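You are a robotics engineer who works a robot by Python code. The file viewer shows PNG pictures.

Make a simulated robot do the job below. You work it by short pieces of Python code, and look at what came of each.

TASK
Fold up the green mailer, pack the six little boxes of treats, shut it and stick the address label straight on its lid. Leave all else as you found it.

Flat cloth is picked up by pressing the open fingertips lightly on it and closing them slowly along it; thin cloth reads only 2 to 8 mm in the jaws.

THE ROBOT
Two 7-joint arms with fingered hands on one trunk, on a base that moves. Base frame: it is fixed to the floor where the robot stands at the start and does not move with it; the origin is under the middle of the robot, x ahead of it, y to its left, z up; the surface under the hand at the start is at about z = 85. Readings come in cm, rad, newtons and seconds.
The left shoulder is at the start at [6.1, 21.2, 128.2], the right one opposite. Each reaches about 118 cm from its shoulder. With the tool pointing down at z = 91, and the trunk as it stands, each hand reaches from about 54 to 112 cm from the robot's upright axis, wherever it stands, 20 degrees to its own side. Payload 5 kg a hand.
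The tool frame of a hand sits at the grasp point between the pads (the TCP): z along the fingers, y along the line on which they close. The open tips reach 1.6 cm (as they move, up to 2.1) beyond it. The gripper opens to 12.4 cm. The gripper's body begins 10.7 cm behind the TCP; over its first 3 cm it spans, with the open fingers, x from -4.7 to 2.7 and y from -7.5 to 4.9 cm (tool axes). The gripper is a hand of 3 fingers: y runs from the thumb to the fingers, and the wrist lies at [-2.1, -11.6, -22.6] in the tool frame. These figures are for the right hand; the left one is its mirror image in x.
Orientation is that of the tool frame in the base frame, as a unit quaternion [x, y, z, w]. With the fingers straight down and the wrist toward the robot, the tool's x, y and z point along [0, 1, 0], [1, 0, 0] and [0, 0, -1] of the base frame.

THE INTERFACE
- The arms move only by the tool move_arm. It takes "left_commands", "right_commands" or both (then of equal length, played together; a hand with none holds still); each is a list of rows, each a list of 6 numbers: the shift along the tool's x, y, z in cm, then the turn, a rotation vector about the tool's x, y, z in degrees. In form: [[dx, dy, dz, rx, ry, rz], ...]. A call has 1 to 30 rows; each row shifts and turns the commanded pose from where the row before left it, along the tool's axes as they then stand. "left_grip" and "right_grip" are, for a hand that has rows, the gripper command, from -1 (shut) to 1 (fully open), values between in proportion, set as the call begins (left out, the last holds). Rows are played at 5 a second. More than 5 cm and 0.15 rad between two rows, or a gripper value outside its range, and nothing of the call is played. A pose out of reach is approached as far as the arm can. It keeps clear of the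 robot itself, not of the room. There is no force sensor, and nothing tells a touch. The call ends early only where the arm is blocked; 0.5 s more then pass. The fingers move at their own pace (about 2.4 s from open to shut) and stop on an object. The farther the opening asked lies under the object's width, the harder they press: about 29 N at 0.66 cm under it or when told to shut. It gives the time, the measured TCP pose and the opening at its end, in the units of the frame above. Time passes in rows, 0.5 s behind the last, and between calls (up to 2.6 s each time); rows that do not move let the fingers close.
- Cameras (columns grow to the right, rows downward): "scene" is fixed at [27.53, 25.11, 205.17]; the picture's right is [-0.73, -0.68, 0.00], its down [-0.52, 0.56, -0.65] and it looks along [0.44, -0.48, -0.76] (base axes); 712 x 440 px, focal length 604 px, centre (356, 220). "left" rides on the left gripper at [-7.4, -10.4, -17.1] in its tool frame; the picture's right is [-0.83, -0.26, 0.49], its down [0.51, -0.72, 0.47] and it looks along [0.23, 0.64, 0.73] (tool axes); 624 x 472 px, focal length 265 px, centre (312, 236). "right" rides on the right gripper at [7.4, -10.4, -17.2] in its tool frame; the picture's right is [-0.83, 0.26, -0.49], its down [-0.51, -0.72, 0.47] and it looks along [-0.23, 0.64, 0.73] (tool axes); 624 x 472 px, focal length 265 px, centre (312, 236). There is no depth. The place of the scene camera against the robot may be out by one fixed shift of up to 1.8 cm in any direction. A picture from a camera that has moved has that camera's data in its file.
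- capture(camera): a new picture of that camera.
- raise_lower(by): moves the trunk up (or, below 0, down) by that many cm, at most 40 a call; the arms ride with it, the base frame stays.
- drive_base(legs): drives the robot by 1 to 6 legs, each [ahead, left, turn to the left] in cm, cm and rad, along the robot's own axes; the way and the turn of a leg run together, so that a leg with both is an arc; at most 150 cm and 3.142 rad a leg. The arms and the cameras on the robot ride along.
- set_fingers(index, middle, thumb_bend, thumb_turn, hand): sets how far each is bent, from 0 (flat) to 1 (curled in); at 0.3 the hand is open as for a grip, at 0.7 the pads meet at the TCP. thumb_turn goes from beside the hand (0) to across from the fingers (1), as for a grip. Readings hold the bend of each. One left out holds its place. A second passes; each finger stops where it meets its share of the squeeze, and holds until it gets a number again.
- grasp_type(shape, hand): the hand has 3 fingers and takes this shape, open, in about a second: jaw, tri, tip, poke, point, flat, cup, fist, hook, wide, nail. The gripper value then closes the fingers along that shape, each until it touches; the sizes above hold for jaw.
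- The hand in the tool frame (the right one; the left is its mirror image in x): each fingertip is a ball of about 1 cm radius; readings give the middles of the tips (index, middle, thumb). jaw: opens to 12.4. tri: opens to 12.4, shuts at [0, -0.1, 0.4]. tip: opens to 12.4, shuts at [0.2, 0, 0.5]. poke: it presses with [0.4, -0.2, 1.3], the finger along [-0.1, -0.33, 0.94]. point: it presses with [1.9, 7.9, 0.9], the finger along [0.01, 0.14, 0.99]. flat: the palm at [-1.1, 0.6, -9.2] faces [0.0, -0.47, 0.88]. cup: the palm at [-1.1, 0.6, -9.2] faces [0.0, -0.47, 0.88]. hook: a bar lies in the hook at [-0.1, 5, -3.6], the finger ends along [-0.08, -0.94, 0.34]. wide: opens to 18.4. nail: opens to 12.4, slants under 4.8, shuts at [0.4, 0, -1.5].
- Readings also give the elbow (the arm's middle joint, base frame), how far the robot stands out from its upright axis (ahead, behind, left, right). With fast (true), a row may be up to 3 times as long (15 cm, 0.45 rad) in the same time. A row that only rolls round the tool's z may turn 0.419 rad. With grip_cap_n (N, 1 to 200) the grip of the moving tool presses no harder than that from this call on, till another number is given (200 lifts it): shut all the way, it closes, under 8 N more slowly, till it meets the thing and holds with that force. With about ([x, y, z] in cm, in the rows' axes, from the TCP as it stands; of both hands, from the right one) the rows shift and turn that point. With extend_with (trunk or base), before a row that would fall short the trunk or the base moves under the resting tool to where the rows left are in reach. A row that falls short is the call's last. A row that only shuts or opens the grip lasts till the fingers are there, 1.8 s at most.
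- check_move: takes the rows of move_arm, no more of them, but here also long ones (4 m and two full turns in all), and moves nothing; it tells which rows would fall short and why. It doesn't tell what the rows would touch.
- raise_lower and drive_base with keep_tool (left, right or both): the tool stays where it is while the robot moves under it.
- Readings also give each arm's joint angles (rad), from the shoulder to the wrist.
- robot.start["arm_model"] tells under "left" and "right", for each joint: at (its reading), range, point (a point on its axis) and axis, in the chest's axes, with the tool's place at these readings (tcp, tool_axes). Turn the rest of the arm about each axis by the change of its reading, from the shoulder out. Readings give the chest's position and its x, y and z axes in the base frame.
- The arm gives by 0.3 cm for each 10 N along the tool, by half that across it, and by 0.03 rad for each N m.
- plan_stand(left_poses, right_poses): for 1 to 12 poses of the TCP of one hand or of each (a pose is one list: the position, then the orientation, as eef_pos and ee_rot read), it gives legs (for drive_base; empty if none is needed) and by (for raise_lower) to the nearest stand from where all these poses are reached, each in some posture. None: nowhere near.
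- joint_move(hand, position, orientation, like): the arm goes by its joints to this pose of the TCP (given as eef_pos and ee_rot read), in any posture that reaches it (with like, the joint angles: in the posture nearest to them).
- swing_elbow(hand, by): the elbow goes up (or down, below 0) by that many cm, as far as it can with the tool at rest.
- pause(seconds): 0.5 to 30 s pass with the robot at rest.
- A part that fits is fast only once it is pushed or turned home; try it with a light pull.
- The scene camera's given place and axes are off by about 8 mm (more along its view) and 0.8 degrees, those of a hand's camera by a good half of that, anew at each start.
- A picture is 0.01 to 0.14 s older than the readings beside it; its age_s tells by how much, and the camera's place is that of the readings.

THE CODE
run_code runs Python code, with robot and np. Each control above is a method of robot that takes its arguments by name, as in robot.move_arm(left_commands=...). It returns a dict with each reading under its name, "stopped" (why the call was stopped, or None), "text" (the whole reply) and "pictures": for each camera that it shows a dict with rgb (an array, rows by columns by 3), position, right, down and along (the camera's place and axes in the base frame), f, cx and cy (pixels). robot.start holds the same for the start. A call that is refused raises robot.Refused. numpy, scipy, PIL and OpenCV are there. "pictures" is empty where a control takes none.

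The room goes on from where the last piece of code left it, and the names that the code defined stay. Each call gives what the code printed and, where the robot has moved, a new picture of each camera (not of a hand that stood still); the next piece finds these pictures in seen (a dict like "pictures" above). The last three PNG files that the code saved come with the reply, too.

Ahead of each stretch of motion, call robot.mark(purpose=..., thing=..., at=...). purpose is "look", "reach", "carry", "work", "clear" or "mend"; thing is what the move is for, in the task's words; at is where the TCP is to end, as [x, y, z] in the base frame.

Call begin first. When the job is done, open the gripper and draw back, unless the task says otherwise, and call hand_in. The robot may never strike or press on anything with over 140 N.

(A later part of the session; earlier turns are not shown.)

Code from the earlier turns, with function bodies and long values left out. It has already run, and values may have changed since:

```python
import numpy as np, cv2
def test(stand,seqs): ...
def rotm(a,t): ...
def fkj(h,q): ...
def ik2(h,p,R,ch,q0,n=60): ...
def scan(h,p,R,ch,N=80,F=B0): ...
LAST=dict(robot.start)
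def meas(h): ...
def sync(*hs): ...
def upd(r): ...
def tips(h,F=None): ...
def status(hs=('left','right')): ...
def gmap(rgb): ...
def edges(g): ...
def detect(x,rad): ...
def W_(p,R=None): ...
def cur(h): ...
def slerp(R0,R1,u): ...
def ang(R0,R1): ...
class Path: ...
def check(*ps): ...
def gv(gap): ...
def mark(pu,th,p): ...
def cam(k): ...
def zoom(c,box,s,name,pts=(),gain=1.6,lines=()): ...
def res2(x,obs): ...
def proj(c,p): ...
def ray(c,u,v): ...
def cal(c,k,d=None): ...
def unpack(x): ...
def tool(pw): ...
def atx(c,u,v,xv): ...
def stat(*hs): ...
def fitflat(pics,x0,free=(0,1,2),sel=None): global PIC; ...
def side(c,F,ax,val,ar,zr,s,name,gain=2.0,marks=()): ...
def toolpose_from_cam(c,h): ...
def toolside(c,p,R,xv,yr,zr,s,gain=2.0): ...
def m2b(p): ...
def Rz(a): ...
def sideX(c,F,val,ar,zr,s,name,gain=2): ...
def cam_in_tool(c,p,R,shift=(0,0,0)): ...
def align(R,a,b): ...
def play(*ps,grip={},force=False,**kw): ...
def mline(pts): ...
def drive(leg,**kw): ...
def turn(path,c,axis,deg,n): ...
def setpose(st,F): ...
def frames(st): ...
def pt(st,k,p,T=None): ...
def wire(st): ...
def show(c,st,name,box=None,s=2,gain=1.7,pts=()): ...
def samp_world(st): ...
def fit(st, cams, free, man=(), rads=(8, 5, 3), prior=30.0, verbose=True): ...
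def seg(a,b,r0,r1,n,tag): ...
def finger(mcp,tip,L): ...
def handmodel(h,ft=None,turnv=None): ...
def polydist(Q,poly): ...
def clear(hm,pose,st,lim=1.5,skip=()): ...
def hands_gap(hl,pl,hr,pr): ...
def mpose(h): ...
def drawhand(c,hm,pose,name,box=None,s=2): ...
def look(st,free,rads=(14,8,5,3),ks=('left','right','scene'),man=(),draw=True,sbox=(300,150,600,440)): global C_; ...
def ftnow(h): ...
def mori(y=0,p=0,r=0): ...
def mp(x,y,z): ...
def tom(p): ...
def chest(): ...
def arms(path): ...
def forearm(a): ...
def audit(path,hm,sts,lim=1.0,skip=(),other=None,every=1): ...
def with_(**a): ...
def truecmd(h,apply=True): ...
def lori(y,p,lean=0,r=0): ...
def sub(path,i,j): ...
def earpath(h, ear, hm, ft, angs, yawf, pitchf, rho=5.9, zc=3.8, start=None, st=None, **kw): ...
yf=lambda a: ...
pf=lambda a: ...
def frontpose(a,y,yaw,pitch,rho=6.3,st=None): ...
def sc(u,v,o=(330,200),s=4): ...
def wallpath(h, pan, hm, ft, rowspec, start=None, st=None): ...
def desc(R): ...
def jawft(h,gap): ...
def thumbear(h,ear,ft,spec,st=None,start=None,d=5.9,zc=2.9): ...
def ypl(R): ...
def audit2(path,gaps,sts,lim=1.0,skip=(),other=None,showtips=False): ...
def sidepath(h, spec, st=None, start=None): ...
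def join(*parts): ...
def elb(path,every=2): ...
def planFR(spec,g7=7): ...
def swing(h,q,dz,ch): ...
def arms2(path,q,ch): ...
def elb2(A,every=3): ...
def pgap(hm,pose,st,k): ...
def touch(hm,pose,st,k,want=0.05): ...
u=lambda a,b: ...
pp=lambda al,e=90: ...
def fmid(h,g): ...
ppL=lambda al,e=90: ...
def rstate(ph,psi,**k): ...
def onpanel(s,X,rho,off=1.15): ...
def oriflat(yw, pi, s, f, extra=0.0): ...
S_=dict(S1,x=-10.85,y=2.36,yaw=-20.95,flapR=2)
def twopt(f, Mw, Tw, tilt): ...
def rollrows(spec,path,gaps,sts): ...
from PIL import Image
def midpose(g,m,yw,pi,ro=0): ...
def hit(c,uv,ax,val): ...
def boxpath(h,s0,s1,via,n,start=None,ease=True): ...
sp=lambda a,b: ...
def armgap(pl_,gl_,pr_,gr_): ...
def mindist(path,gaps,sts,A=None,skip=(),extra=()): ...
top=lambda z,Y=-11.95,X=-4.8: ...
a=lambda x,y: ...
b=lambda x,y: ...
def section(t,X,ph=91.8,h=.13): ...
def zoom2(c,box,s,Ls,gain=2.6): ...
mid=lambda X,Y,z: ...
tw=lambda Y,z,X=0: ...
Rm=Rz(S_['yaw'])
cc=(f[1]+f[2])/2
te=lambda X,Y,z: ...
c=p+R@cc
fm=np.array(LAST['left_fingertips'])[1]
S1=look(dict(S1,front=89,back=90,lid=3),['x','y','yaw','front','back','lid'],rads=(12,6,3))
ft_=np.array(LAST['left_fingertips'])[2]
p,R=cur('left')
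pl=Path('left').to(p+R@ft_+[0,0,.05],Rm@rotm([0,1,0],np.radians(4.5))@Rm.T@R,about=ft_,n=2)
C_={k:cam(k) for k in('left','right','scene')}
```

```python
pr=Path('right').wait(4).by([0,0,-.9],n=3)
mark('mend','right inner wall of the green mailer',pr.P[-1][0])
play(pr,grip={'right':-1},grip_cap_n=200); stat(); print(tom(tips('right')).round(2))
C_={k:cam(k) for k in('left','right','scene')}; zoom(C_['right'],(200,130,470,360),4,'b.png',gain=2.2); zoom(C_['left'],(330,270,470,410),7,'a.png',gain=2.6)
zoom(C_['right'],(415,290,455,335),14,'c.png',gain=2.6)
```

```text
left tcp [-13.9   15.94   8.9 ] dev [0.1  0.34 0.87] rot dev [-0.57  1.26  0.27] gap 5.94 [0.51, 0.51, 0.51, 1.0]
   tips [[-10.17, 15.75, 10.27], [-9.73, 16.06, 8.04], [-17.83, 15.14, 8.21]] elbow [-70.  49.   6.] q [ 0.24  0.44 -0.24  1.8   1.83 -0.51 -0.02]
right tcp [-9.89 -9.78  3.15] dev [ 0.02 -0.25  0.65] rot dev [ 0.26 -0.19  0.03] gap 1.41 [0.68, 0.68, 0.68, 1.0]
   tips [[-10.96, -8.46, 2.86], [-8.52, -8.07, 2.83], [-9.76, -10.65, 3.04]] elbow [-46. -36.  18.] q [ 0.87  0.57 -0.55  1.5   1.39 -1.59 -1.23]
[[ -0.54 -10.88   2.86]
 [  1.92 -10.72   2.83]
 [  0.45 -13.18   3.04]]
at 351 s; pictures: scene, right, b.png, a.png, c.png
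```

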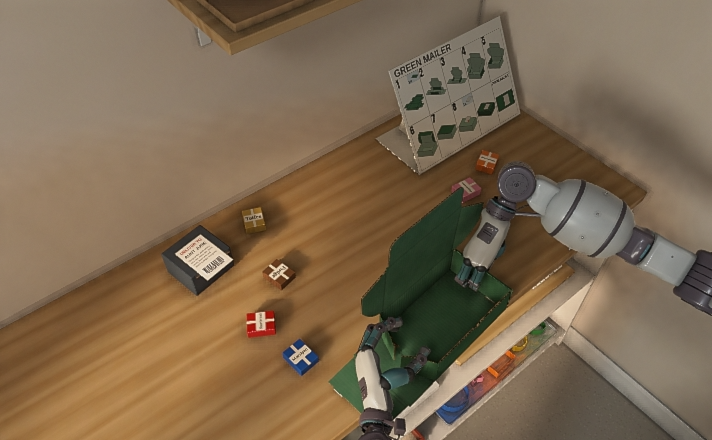

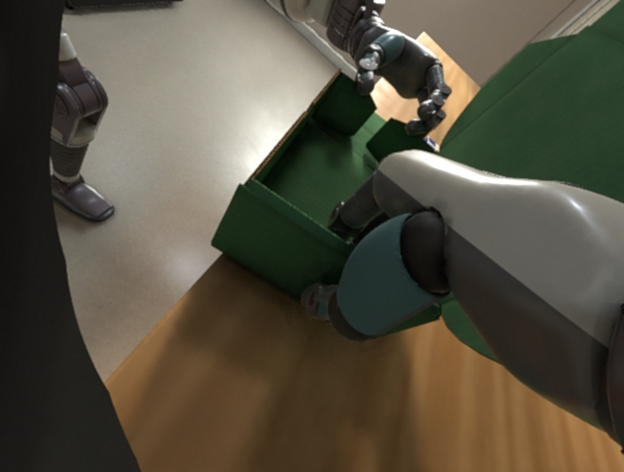

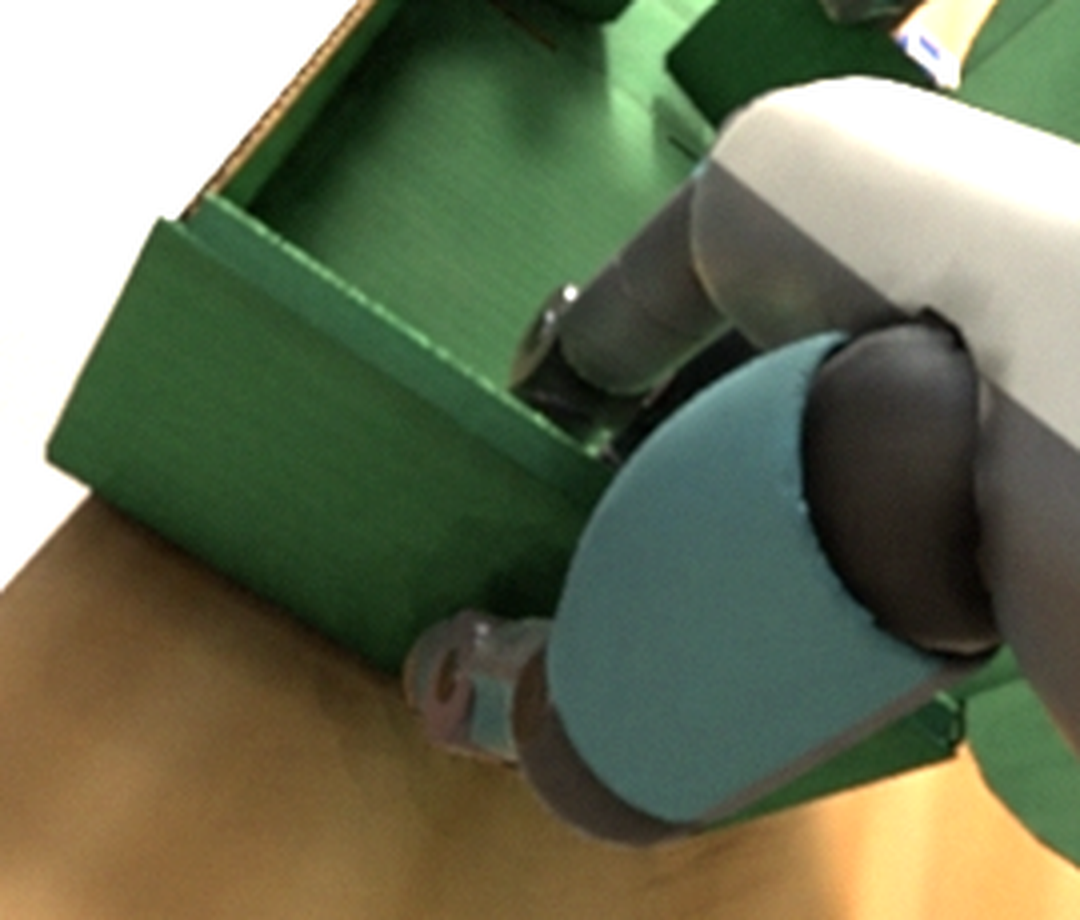

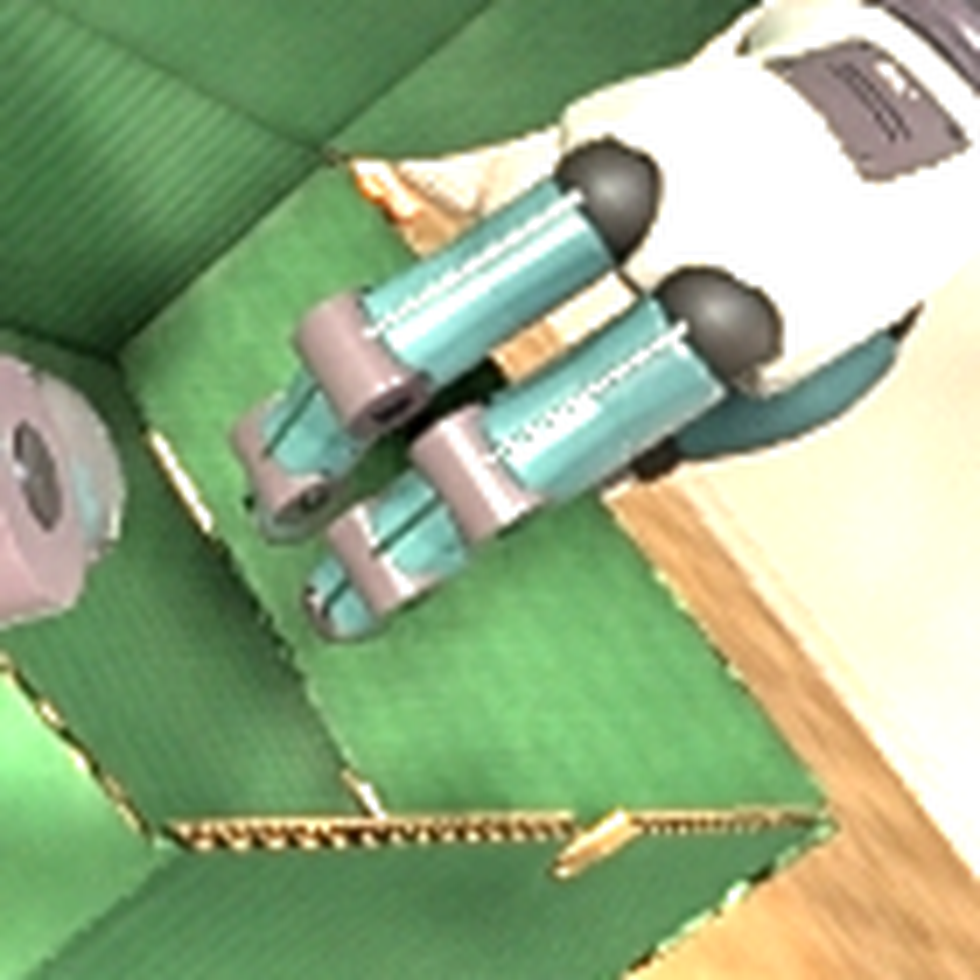

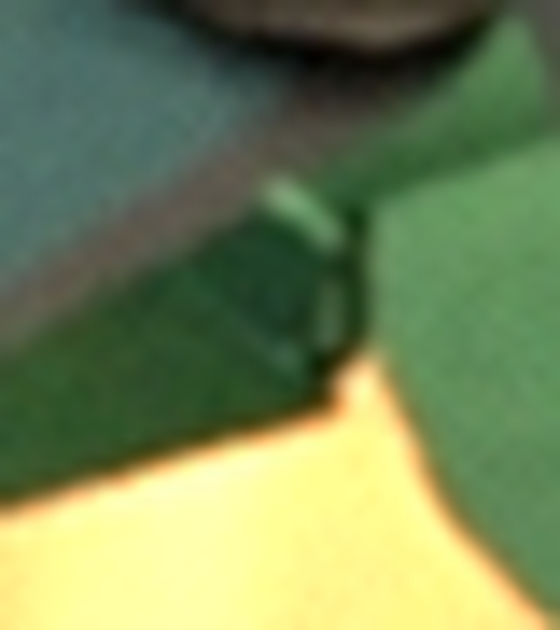

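```python
S_.update(x=-11.75,y=2.65,yaw=5.5,front=90,back=89,lid=5,sideR=90,spineR=68,innerR=112); Rm=Rz(S_['yaw'])
t=tom(tips('right')); Yc=(t[:2,1].mean()+t[2,1])/2; print(t.round(2),Yc)
fl=np.array([[-0.75,0.56,0.63],[1.5,0.2,0.23],[0.05,-0.71,0.3]]); Rl=lori(-90,12,15); idx=lambda X,Y,z: mp(X,Y,z)-Rl@fl[0]
p,R=cur('left')
pl=Path('left').by([0,0,3.0],n=1).to(idx(-4.9,Yc+.25,10.2),Rl,via=[mp(-5,10,16),mp(-7,-9,14)],n=14)
gl=[5.8,5.4]+list(np.maximum(0,5.4-.6*np.arange(1,15))); print(mindist(pl,gl,[S_]).round(1)); print(armgap(pl,gl,Path('right'),[.5])[-4:]); elb2(arms(pl)); print(np.linalg.norm(np.array(pl.rows())[:,3:],axis=1).max())
```

```text
[[ -0.28 -11.13   2.86]
 [  2.19 -10.98   2.83]
 [  0.71 -13.43   3.04]] -12.245268075010078
[-1.1  1.7  2.6  3.3  3.6  3.8  4.   4.1  4.2  4.4  4.3  4.1  3.9  3.6
  2.4  1.1]
[(1.1, 'middleT', 'index1'), (0.5, 'middle3', 'palm'), (0.5, 'middle2', 'palm'), (0.5, 'middle2', 'palm')]
0:(-70,48,6) 3:(-67,52,8) 6:(-61,53,10) 9:(-54,52,12) 12:(-47,48,14) 15:(-41,43,17)
   min elbow Y 43.2 min margin 0.58 err 0.0007
7.936514797870694
at 351 s; pictures: none, as the robot has not moved
```

```python
pl=Path('left').by([0,0,3.0],n=1).to(idx(-5.3,Yc+.25,10.2),Rl,via=[mp(-5,10,16),mp(-8,-9,14)],n=14)
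mark('mend','top of the right wall of the green mailer (press the tabs home)',pl.P[-1][0])
play(pl,Path('right').by([0,0,.35],n=1),grip={'left':-1}); stat(); print(tom(tips('left')).round(2),tom(tips('right')).round(2))
C_={k:cam(k) for k in('left','right','scene')}; zoom(C_['left'],(270,230,440,400),7,'a.png',gain=2.6); zoom(C_['right'],(170,150,470,400),4,'b.png',gain=2.6)
```

```text
left tcp [-15.18  -8.97  10.69] dev [ 0.17  0.1  -0.19] rot dev [ 0.21 -0.07 -0.13] gap 0.01 [0.71, 0.72, 0.72, 1.0]
   tips [[-15.89, -9.63, 10.1], [-13.63, -9.06, 10.86], [-15.06, -8.51, 10.55]] elbow [-41.  43.  17.] q [ 0.98  0.34 -0.97  1.84  0.96 -1.06 -0.5 ]
right tcp [-9.77 -9.62  3.09] dev [ 0.14 -0.08  0.24] rot dev [ 0.24 -0.08  0.03] gap 1.35 [0.68, 0.68, 0.68, 1.0]
   tips [[-10.89, -8.28, 2.82], [-8.47, -7.93, 2.66], [-9.67, -10.41, 2.98]] elbow [-46. -37.  18.] q [ 0.87  0.57 -0.55  1.51  1.39 -1.6  -1.22]
[[ -5.3  -11.83  10.1 ]
 [ -2.99 -11.47  10.86]
 [ -4.36 -10.79  10.55]] [[ -0.19 -10.96   2.82]
 [  2.25 -10.85   2.66]
 [  0.82 -13.2    2.98]]
at 354 s; pictures: scene, left, a.png, b.png
```

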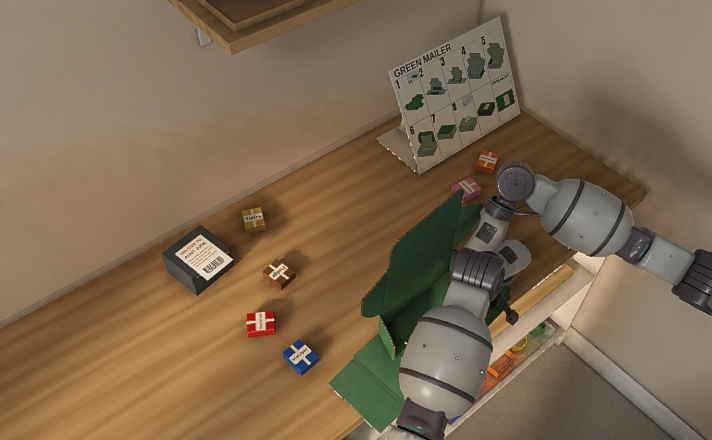

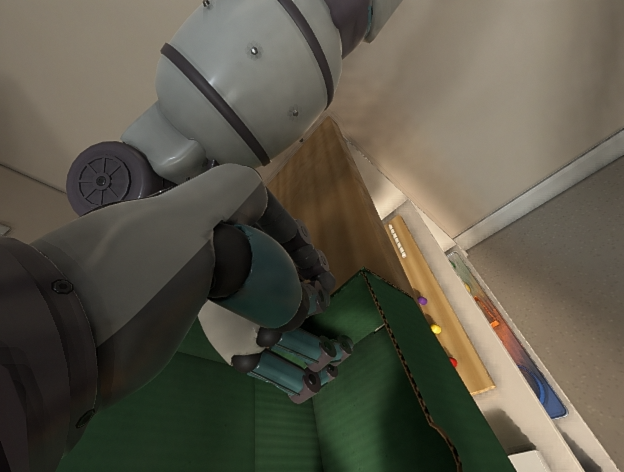

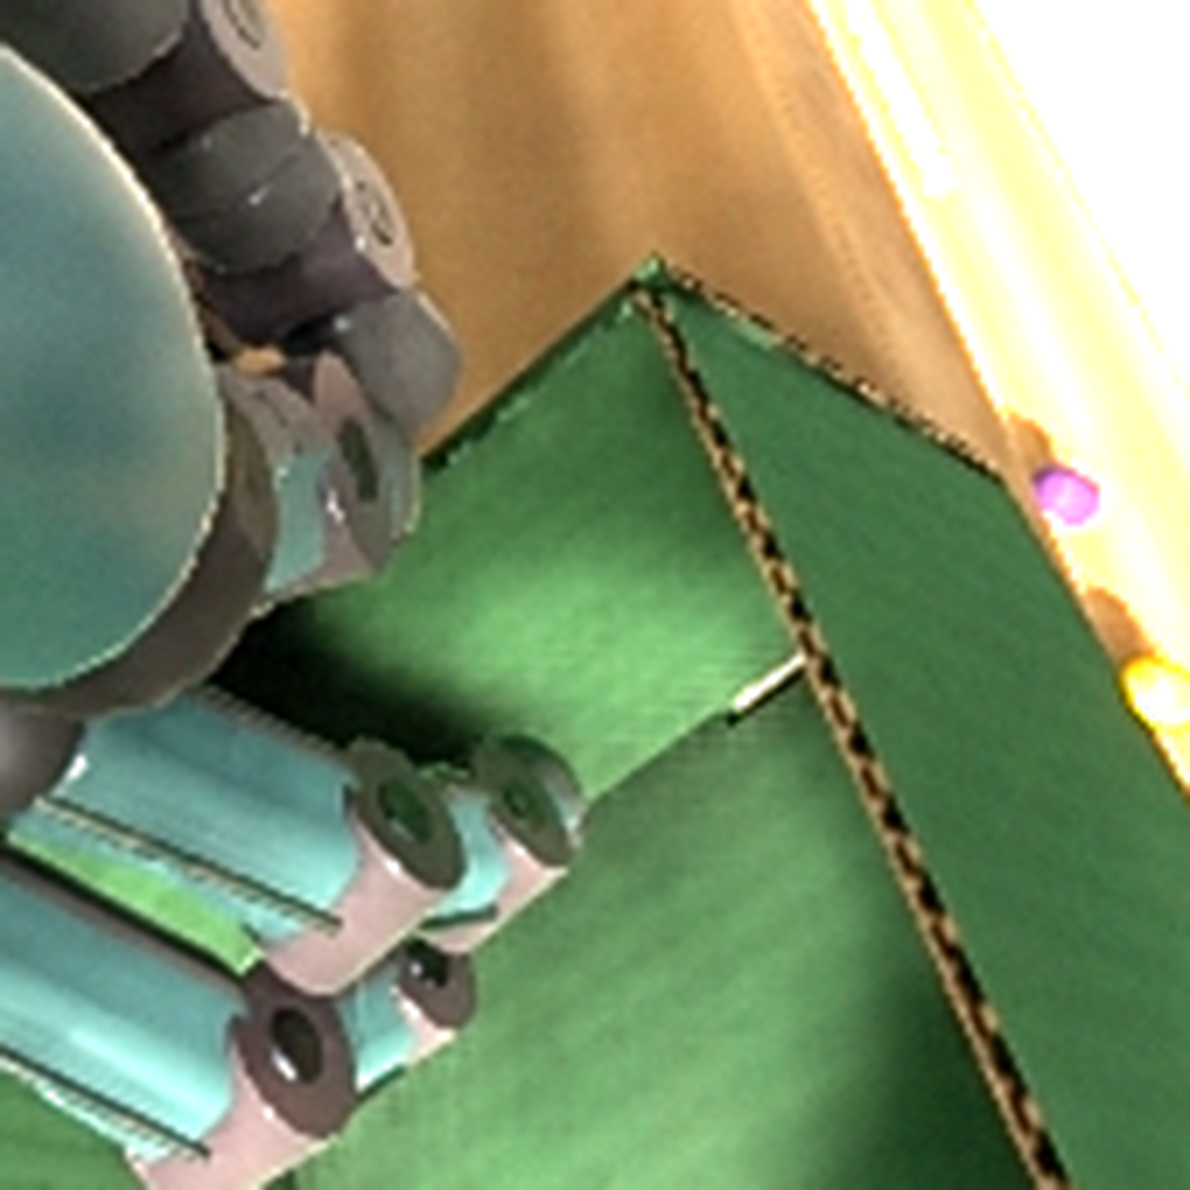

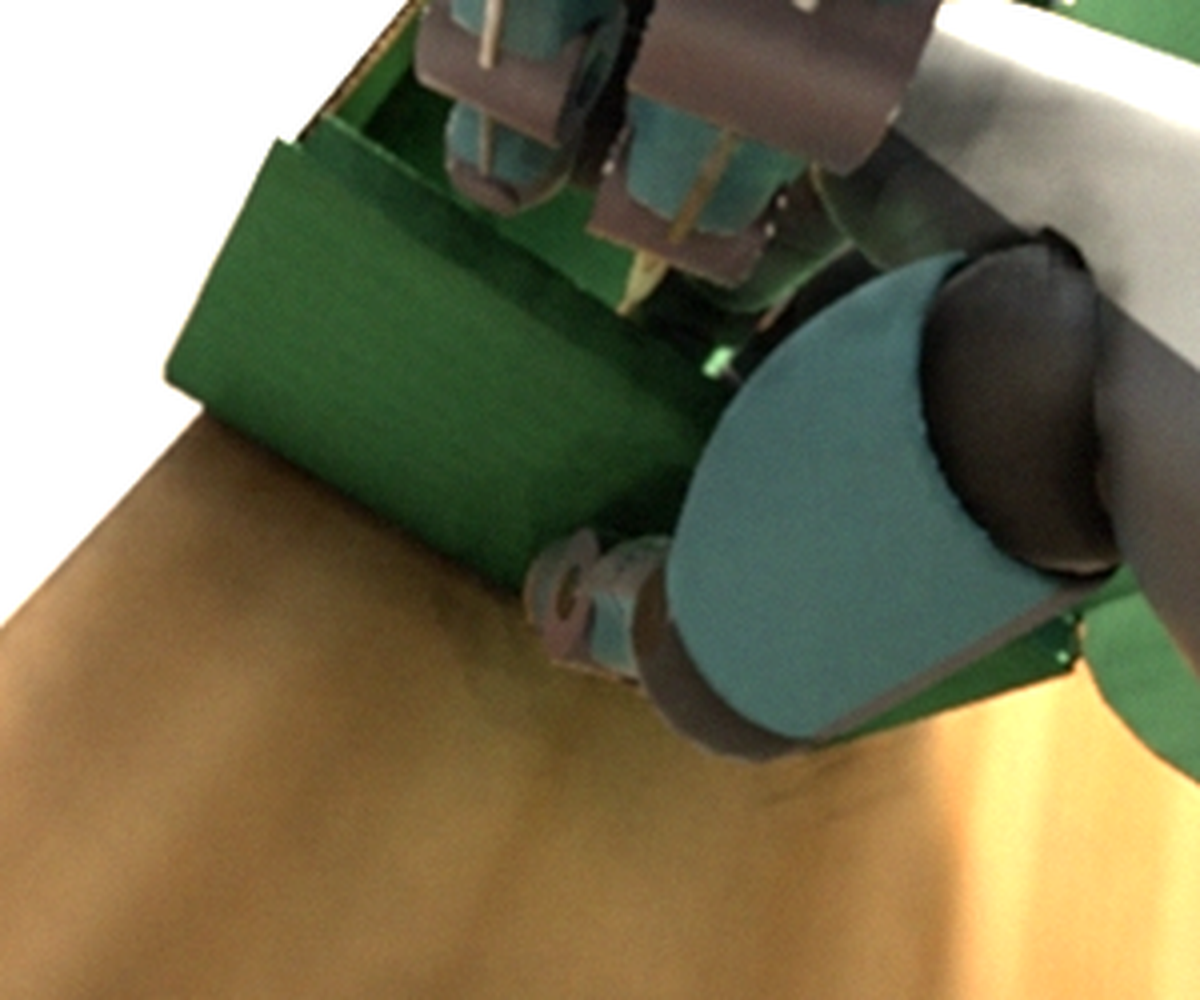

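```python
pl=Path('left').by(Rm@np.array([0,.1,-.7]),n=1).by([0,0,-1.4],n=4).wait(1)
pr=Path('right').wait(2).by([0,0,-.3],n=2)
play(pl,pr); stat(); print(tom(tips('left')).round(2),tom(tips('right')).round(2))
C_={k:cam(k) for k in('left','right','scene')}; zoom(C_['left'],(270,230,440,400),7,'a.png',gain=2.6); zoom(C_['right'],(170,150,470,400),4,'b.png',gain=2.6); zoom(C_['right'],(415,290,455,335),14,'c.png',gain=2.6)
```

```text
left tcp [-15.47  -8.96   9.64] dev [-0.12  0.01  0.86] rot dev [-0.72 -0.15 -0.02] gap 0.01 [0.7, 0.72, 0.7, 1.0]
   tips [[-16.06, -9.54, 9.02], [-13.92, -9.04, 9.81], [-15.41, -8.34, 9.28]] elbow [-42.  43.  16.] q [ 0.96  0.34 -0.97  1.83  0.96 -1.03 -0.52]
right tcp [-9.74 -9.62  3.02] dev [ 0.17 -0.09  0.47] rot dev [ 0.37 -0.17 -0.08] gap 1.36 [0.68, 0.68, 0.68, 1.0]
   tips [[-10.86, -8.28, 2.76], [-8.49, -7.84, 2.8], [-9.64, -10.42, 2.91]] elbow [-46. -37.  18.] q [ 0.87  0.57 -0.55  1.5   1.39 -1.59 -1.23]
[[ -5.46 -11.72   9.02]
 [ -3.28 -11.43   9.81]
 [ -4.69 -10.59   9.28]] [[ -0.16 -10.97   2.76]
 [  2.24 -10.75   2.8 ]
 [  0.85 -13.21   2.91]]
at 358 s; pictures: scene, left, a.png, b.png, c.png
```

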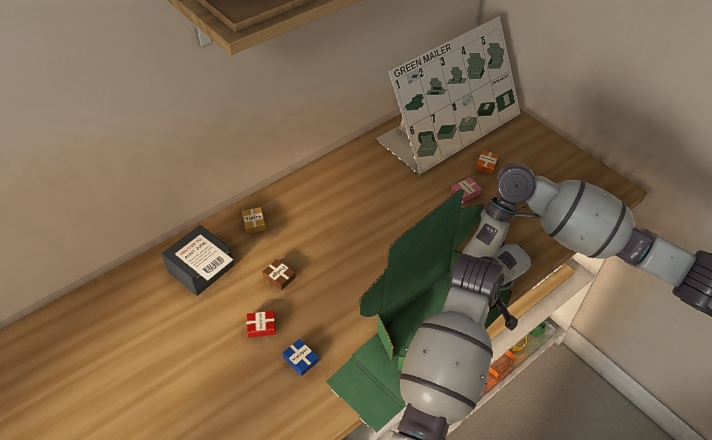

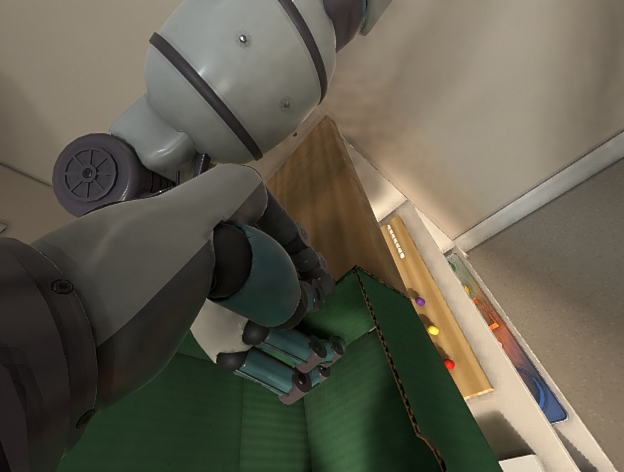

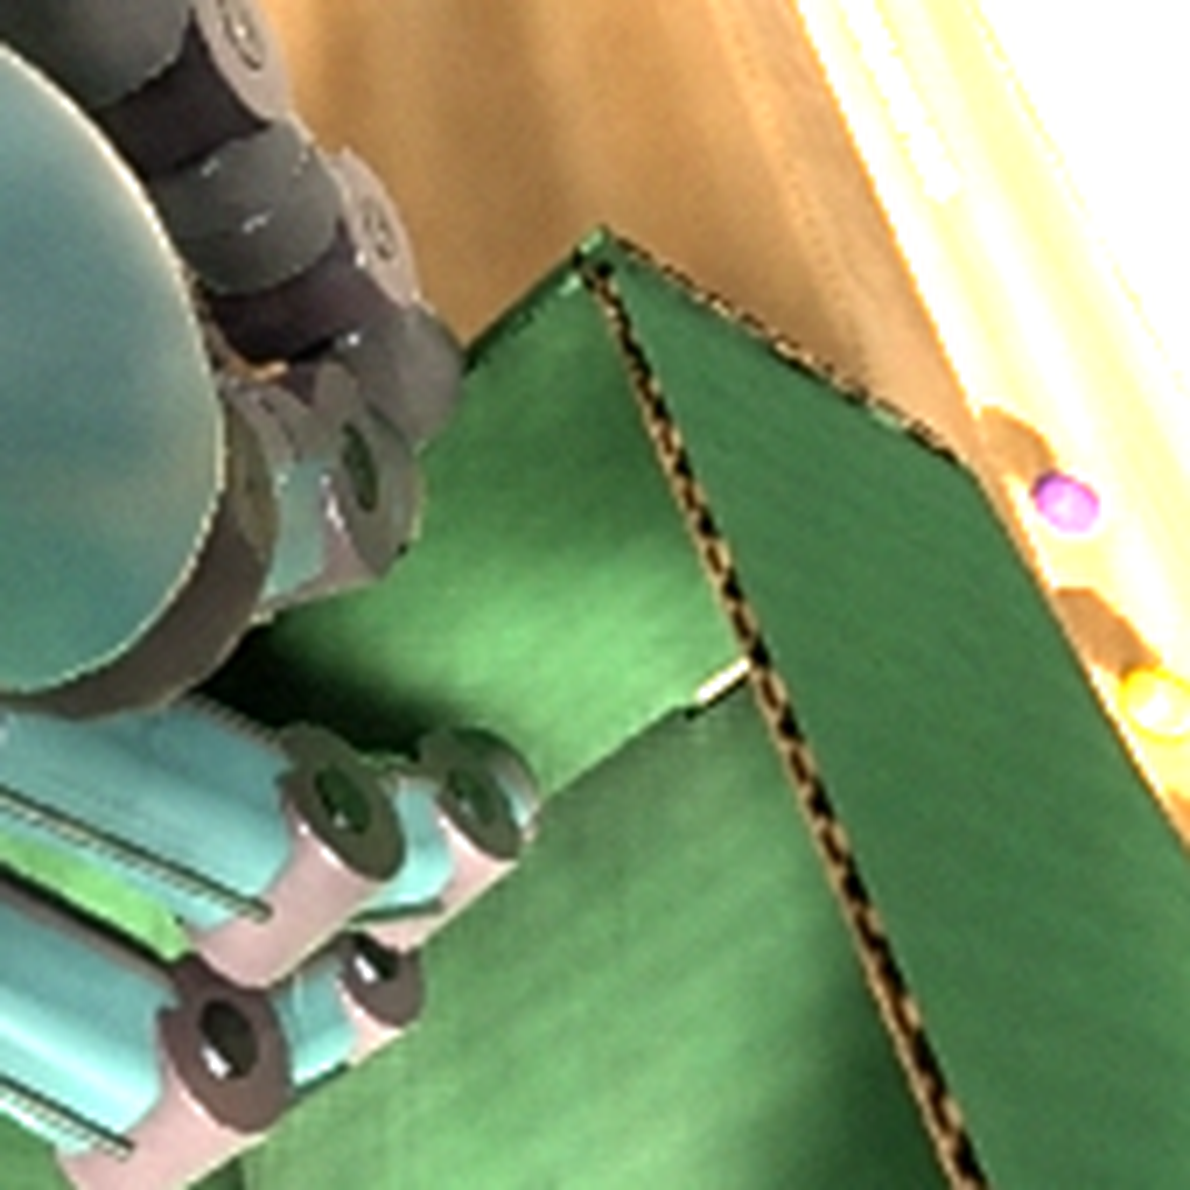

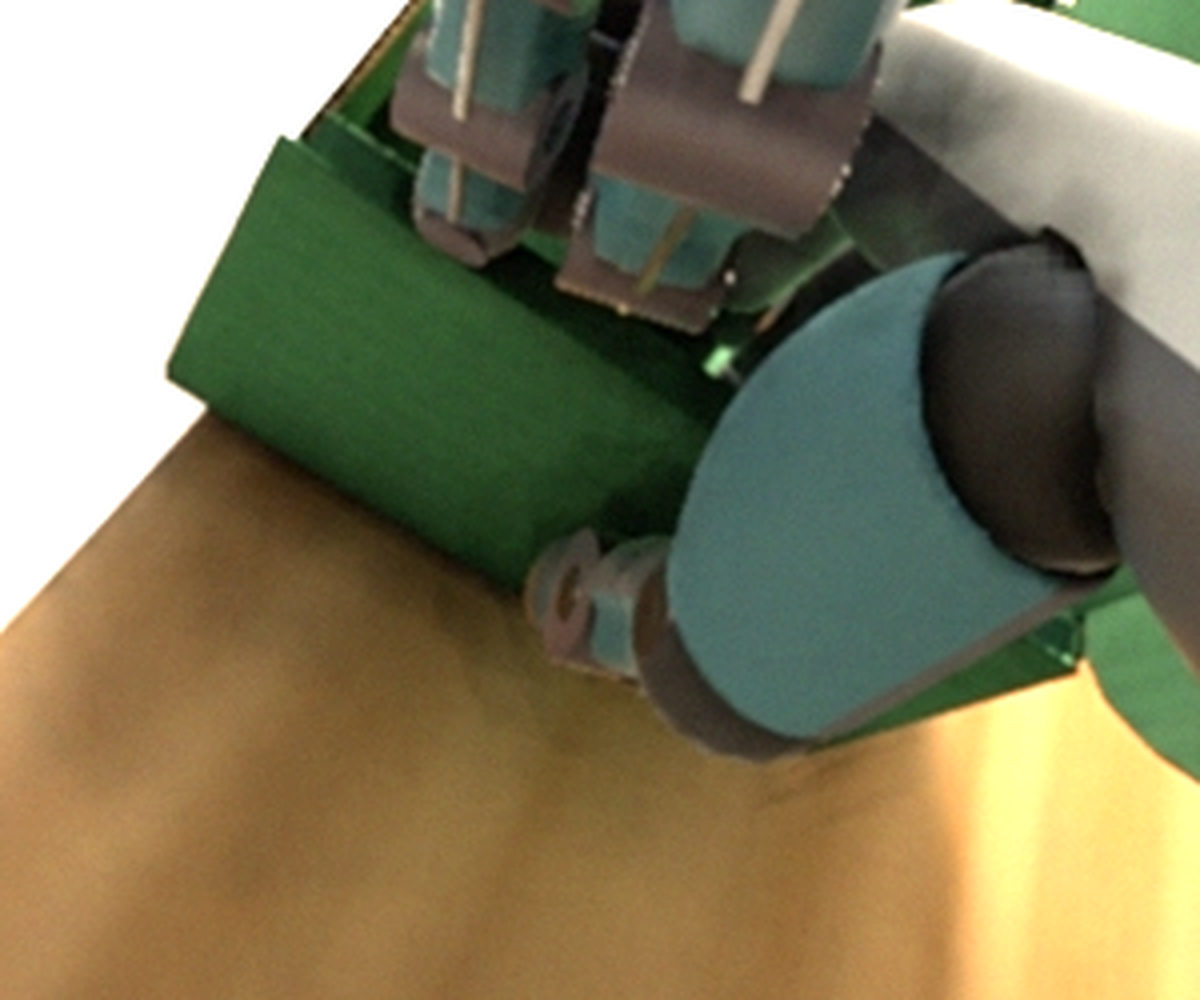

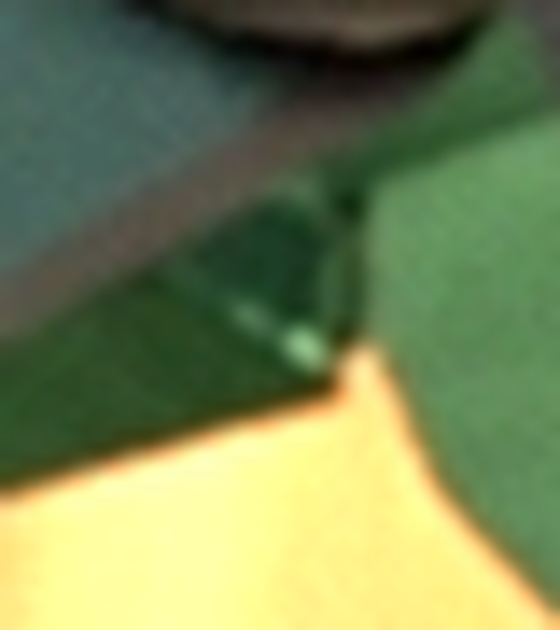

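```python
def tabview():
    global C_
    C_={k:cam(k) for k in('left','right')}
    ims=[zoom2(C_['left'],(340,250,390,345),10,[]),zoom2(C_['right'],(415,290,455,335),12,[])]
    im=Image.new('RGB',(980,950)); im.paste(ims[0],(0,0)); im.paste(ims[1],(500,0)); return im
im0=tabview(); im0.save('a.png')
play(Path('right').by([0,0,.3],n=1).wait(3),grip={'right':-1},grip_cap_n=5); stat(); print(tom(tips('left')).round(2),tom(tips('right')).round(2))
tabview().save('b.png')
```

```text
left tcp [-15.4   -9.01   9.41] dev [-0.04 -0.04  0.63] rot dev [-0.26 -0.21  0.05] gap 0.01 [0.7, 0.71, 0.7, 1.0]
   tips [[-16.15, -9.25, 8.88], [-13.77, -9.5, 9.46], [-15.03, -8.5, 9.11]] elbow [-41.  43.  16.] q [ 0.96  0.34 -0.97  1.83  0.96 -1.03 -0.52]
right tcp [-9.98 -9.48  3.04] dev [-0.08  0.06  0.19] rot dev [0.23 0.03 0.15] gap 1.25 [0.66, 0.66, 0.67, 1.0]
   tips [[-11.15, -7.82, 2.6], [-8.7, -7.64, 2.51], [-9.76, -10.41, 2.74]] elbow [-47. -36.  18.] q [ 0.87  0.57 -0.55  1.51  1.39 -1.59 -1.22]
[[ -5.52 -11.43   8.88]
 [ -3.17 -11.9    9.46]
 [ -4.33 -10.78   9.11]] [[ -0.41 -10.48   2.6 ]
 [  2.05 -10.53   2.51]
 [  0.73 -13.19   2.74]]
at 364 s; pictures: scene, right, a.png, b.png
```

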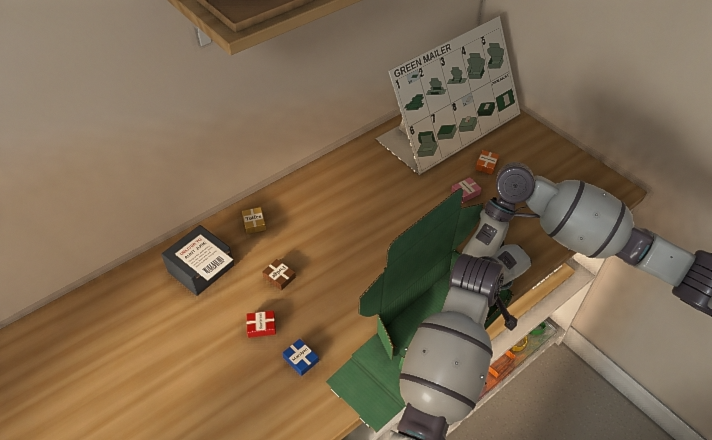

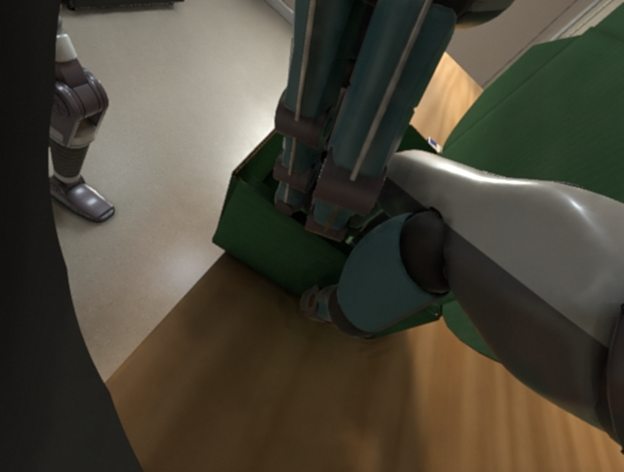

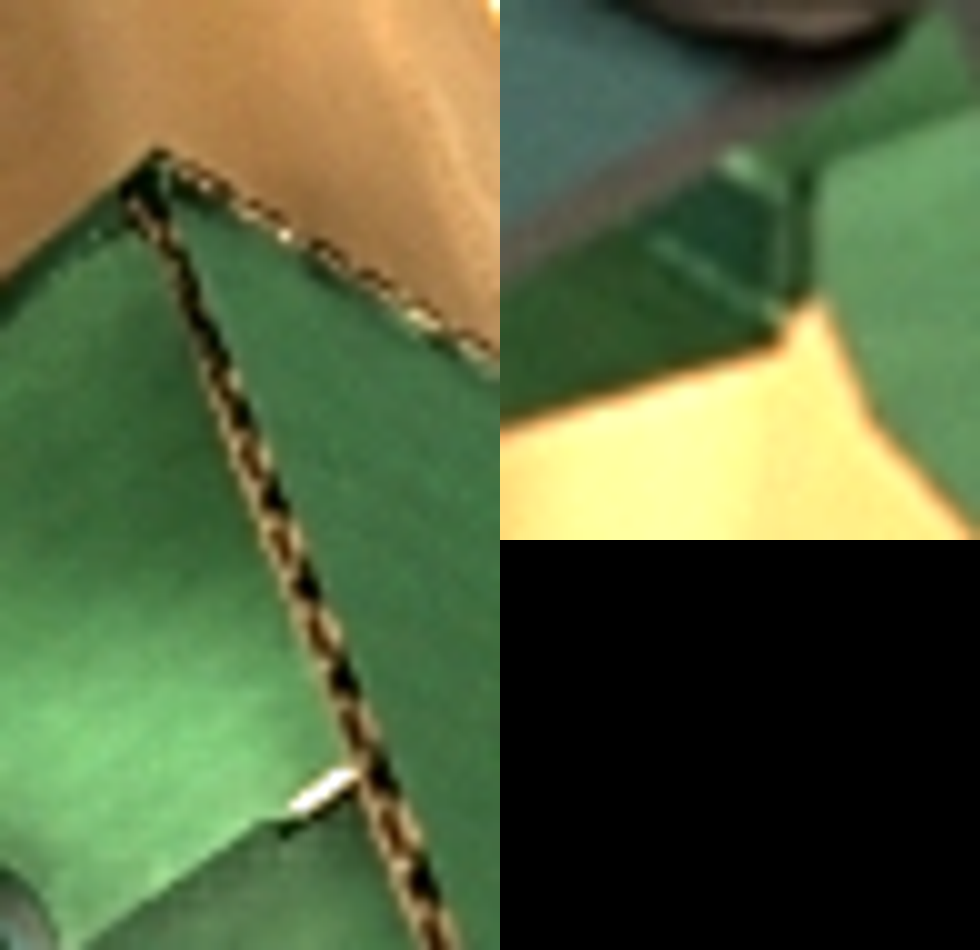

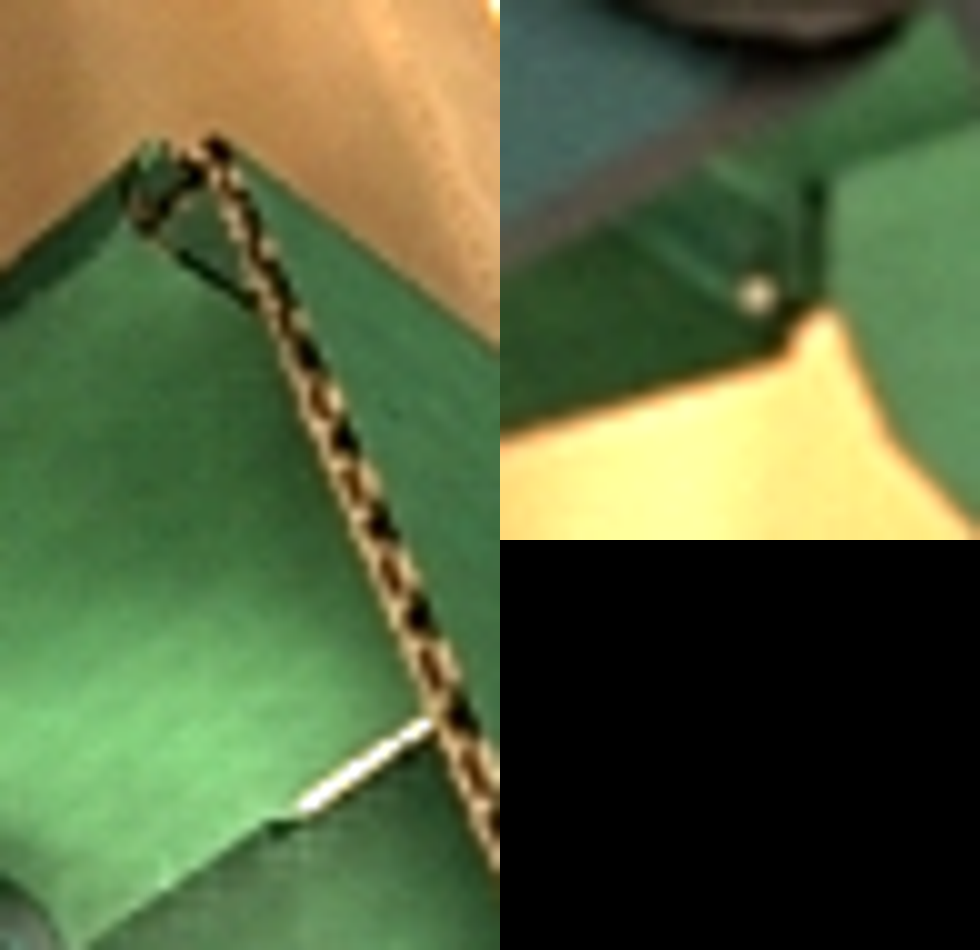

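```python
play(Path('right').wait(3),Path('left').by([0,0,-.2],n=1),grip={'right':-1},grip_cap_n=15); stat(); print(tom(tips('left')).round(2),tom(tips('right')).round(2))
tabview().save('a.png')
play(Path('right').by([0,0,.2],n=1).wait(4),Path('left').wait(4).by([0,0,1.9],n=2),grip={'right':gv(3.2)},grip_cap_n=200); stat(); print(tom(tips('left')).round(2),tom(tips('right')).round(2))
tabview().save('b.png'); zoom(C_['left'],(270,230,440,400),7,'c.png',gain=2.6)
```

```text
left tcp [-15.36  -8.97   9.38] dev [-0.   -0.01  0.8 ] rot dev [-0.59 -0.15 -0.12] gap 0.01 [0.7, 0.71, 0.7, 1.0]
   tips [[-16.01, -9.27, 8.76], [-13.73, -9.47, 9.43], [-14.78, -8.2, 9.08]] elbow [-41.  43.  16.] q [ 0.96  0.35 -0.97  1.83  0.96 -1.03 -0.52]
right tcp [-9.89 -9.43  2.89] dev [0.02 0.1  0.04] rot dev [0.11 0.02 0.15] gap 1.28 [0.67, 0.67, 0.68, 1.0]
   tips [[-10.98, -7.88, 2.5], [-8.71, -7.66, 2.44], [-9.7, -10.33, 2.7]] elbow [-46. -36.  18.] q [ 0.87  0.57 -0.55  1.51  1.39 -1.59 -1.23]
[[ -5.38 -11.45   8.76]
 [ -3.14 -11.88   9.43]
 [ -4.06 -10.51   9.08]] [[ -0.24 -10.55   2.5 ]
 [  2.03 -10.56   2.44]
 [  0.8  -13.12   2.7 ]]
left tcp [-15.21  -8.96  10.41] dev [ 0.15  0.   -0.07] rot dev [-0.03 -0.09 -0.04] gap 0.01 [0.71, 0.71, 0.7, 1.0]
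   tips [[-15.83, -9.42, 9.93], [-13.54, -9.38, 10.45], [-14.85, -8.55, 10.12]] elbow [-41.  43.  17.] q [ 0.97  0.34 -0.97  1.84  0.96 -1.05 -0.5 ]
right tcp [-9.82 -9.69  2.91] dev [ 0.09 -0.16 -0.14] rot dev [0.11 0.02 0.15] gap 3.53 [0.6, 0.6, 0.59, 1.0]
   tips [[-11.1, -7.33, 2.42], [-8.8, -6.83, 2.46], [-9.36, -12.37, 2.52]] elbow [-47. -37.  18.] q [ 0.87  0.57 -0.55  1.51  1.39 -1.6  -1.22]
[[ -5.22 -11.63   9.93]
 [ -2.93 -11.8   10.45]
 [ -4.16 -10.85  10.12]] [[ -0.31 -10.     2.42]
 [  2.03  -9.72   2.46]
 [  0.94 -15.18   2.52]]
at 373 s; pictures: scene, right, left, a.png, b.png, c.png
```

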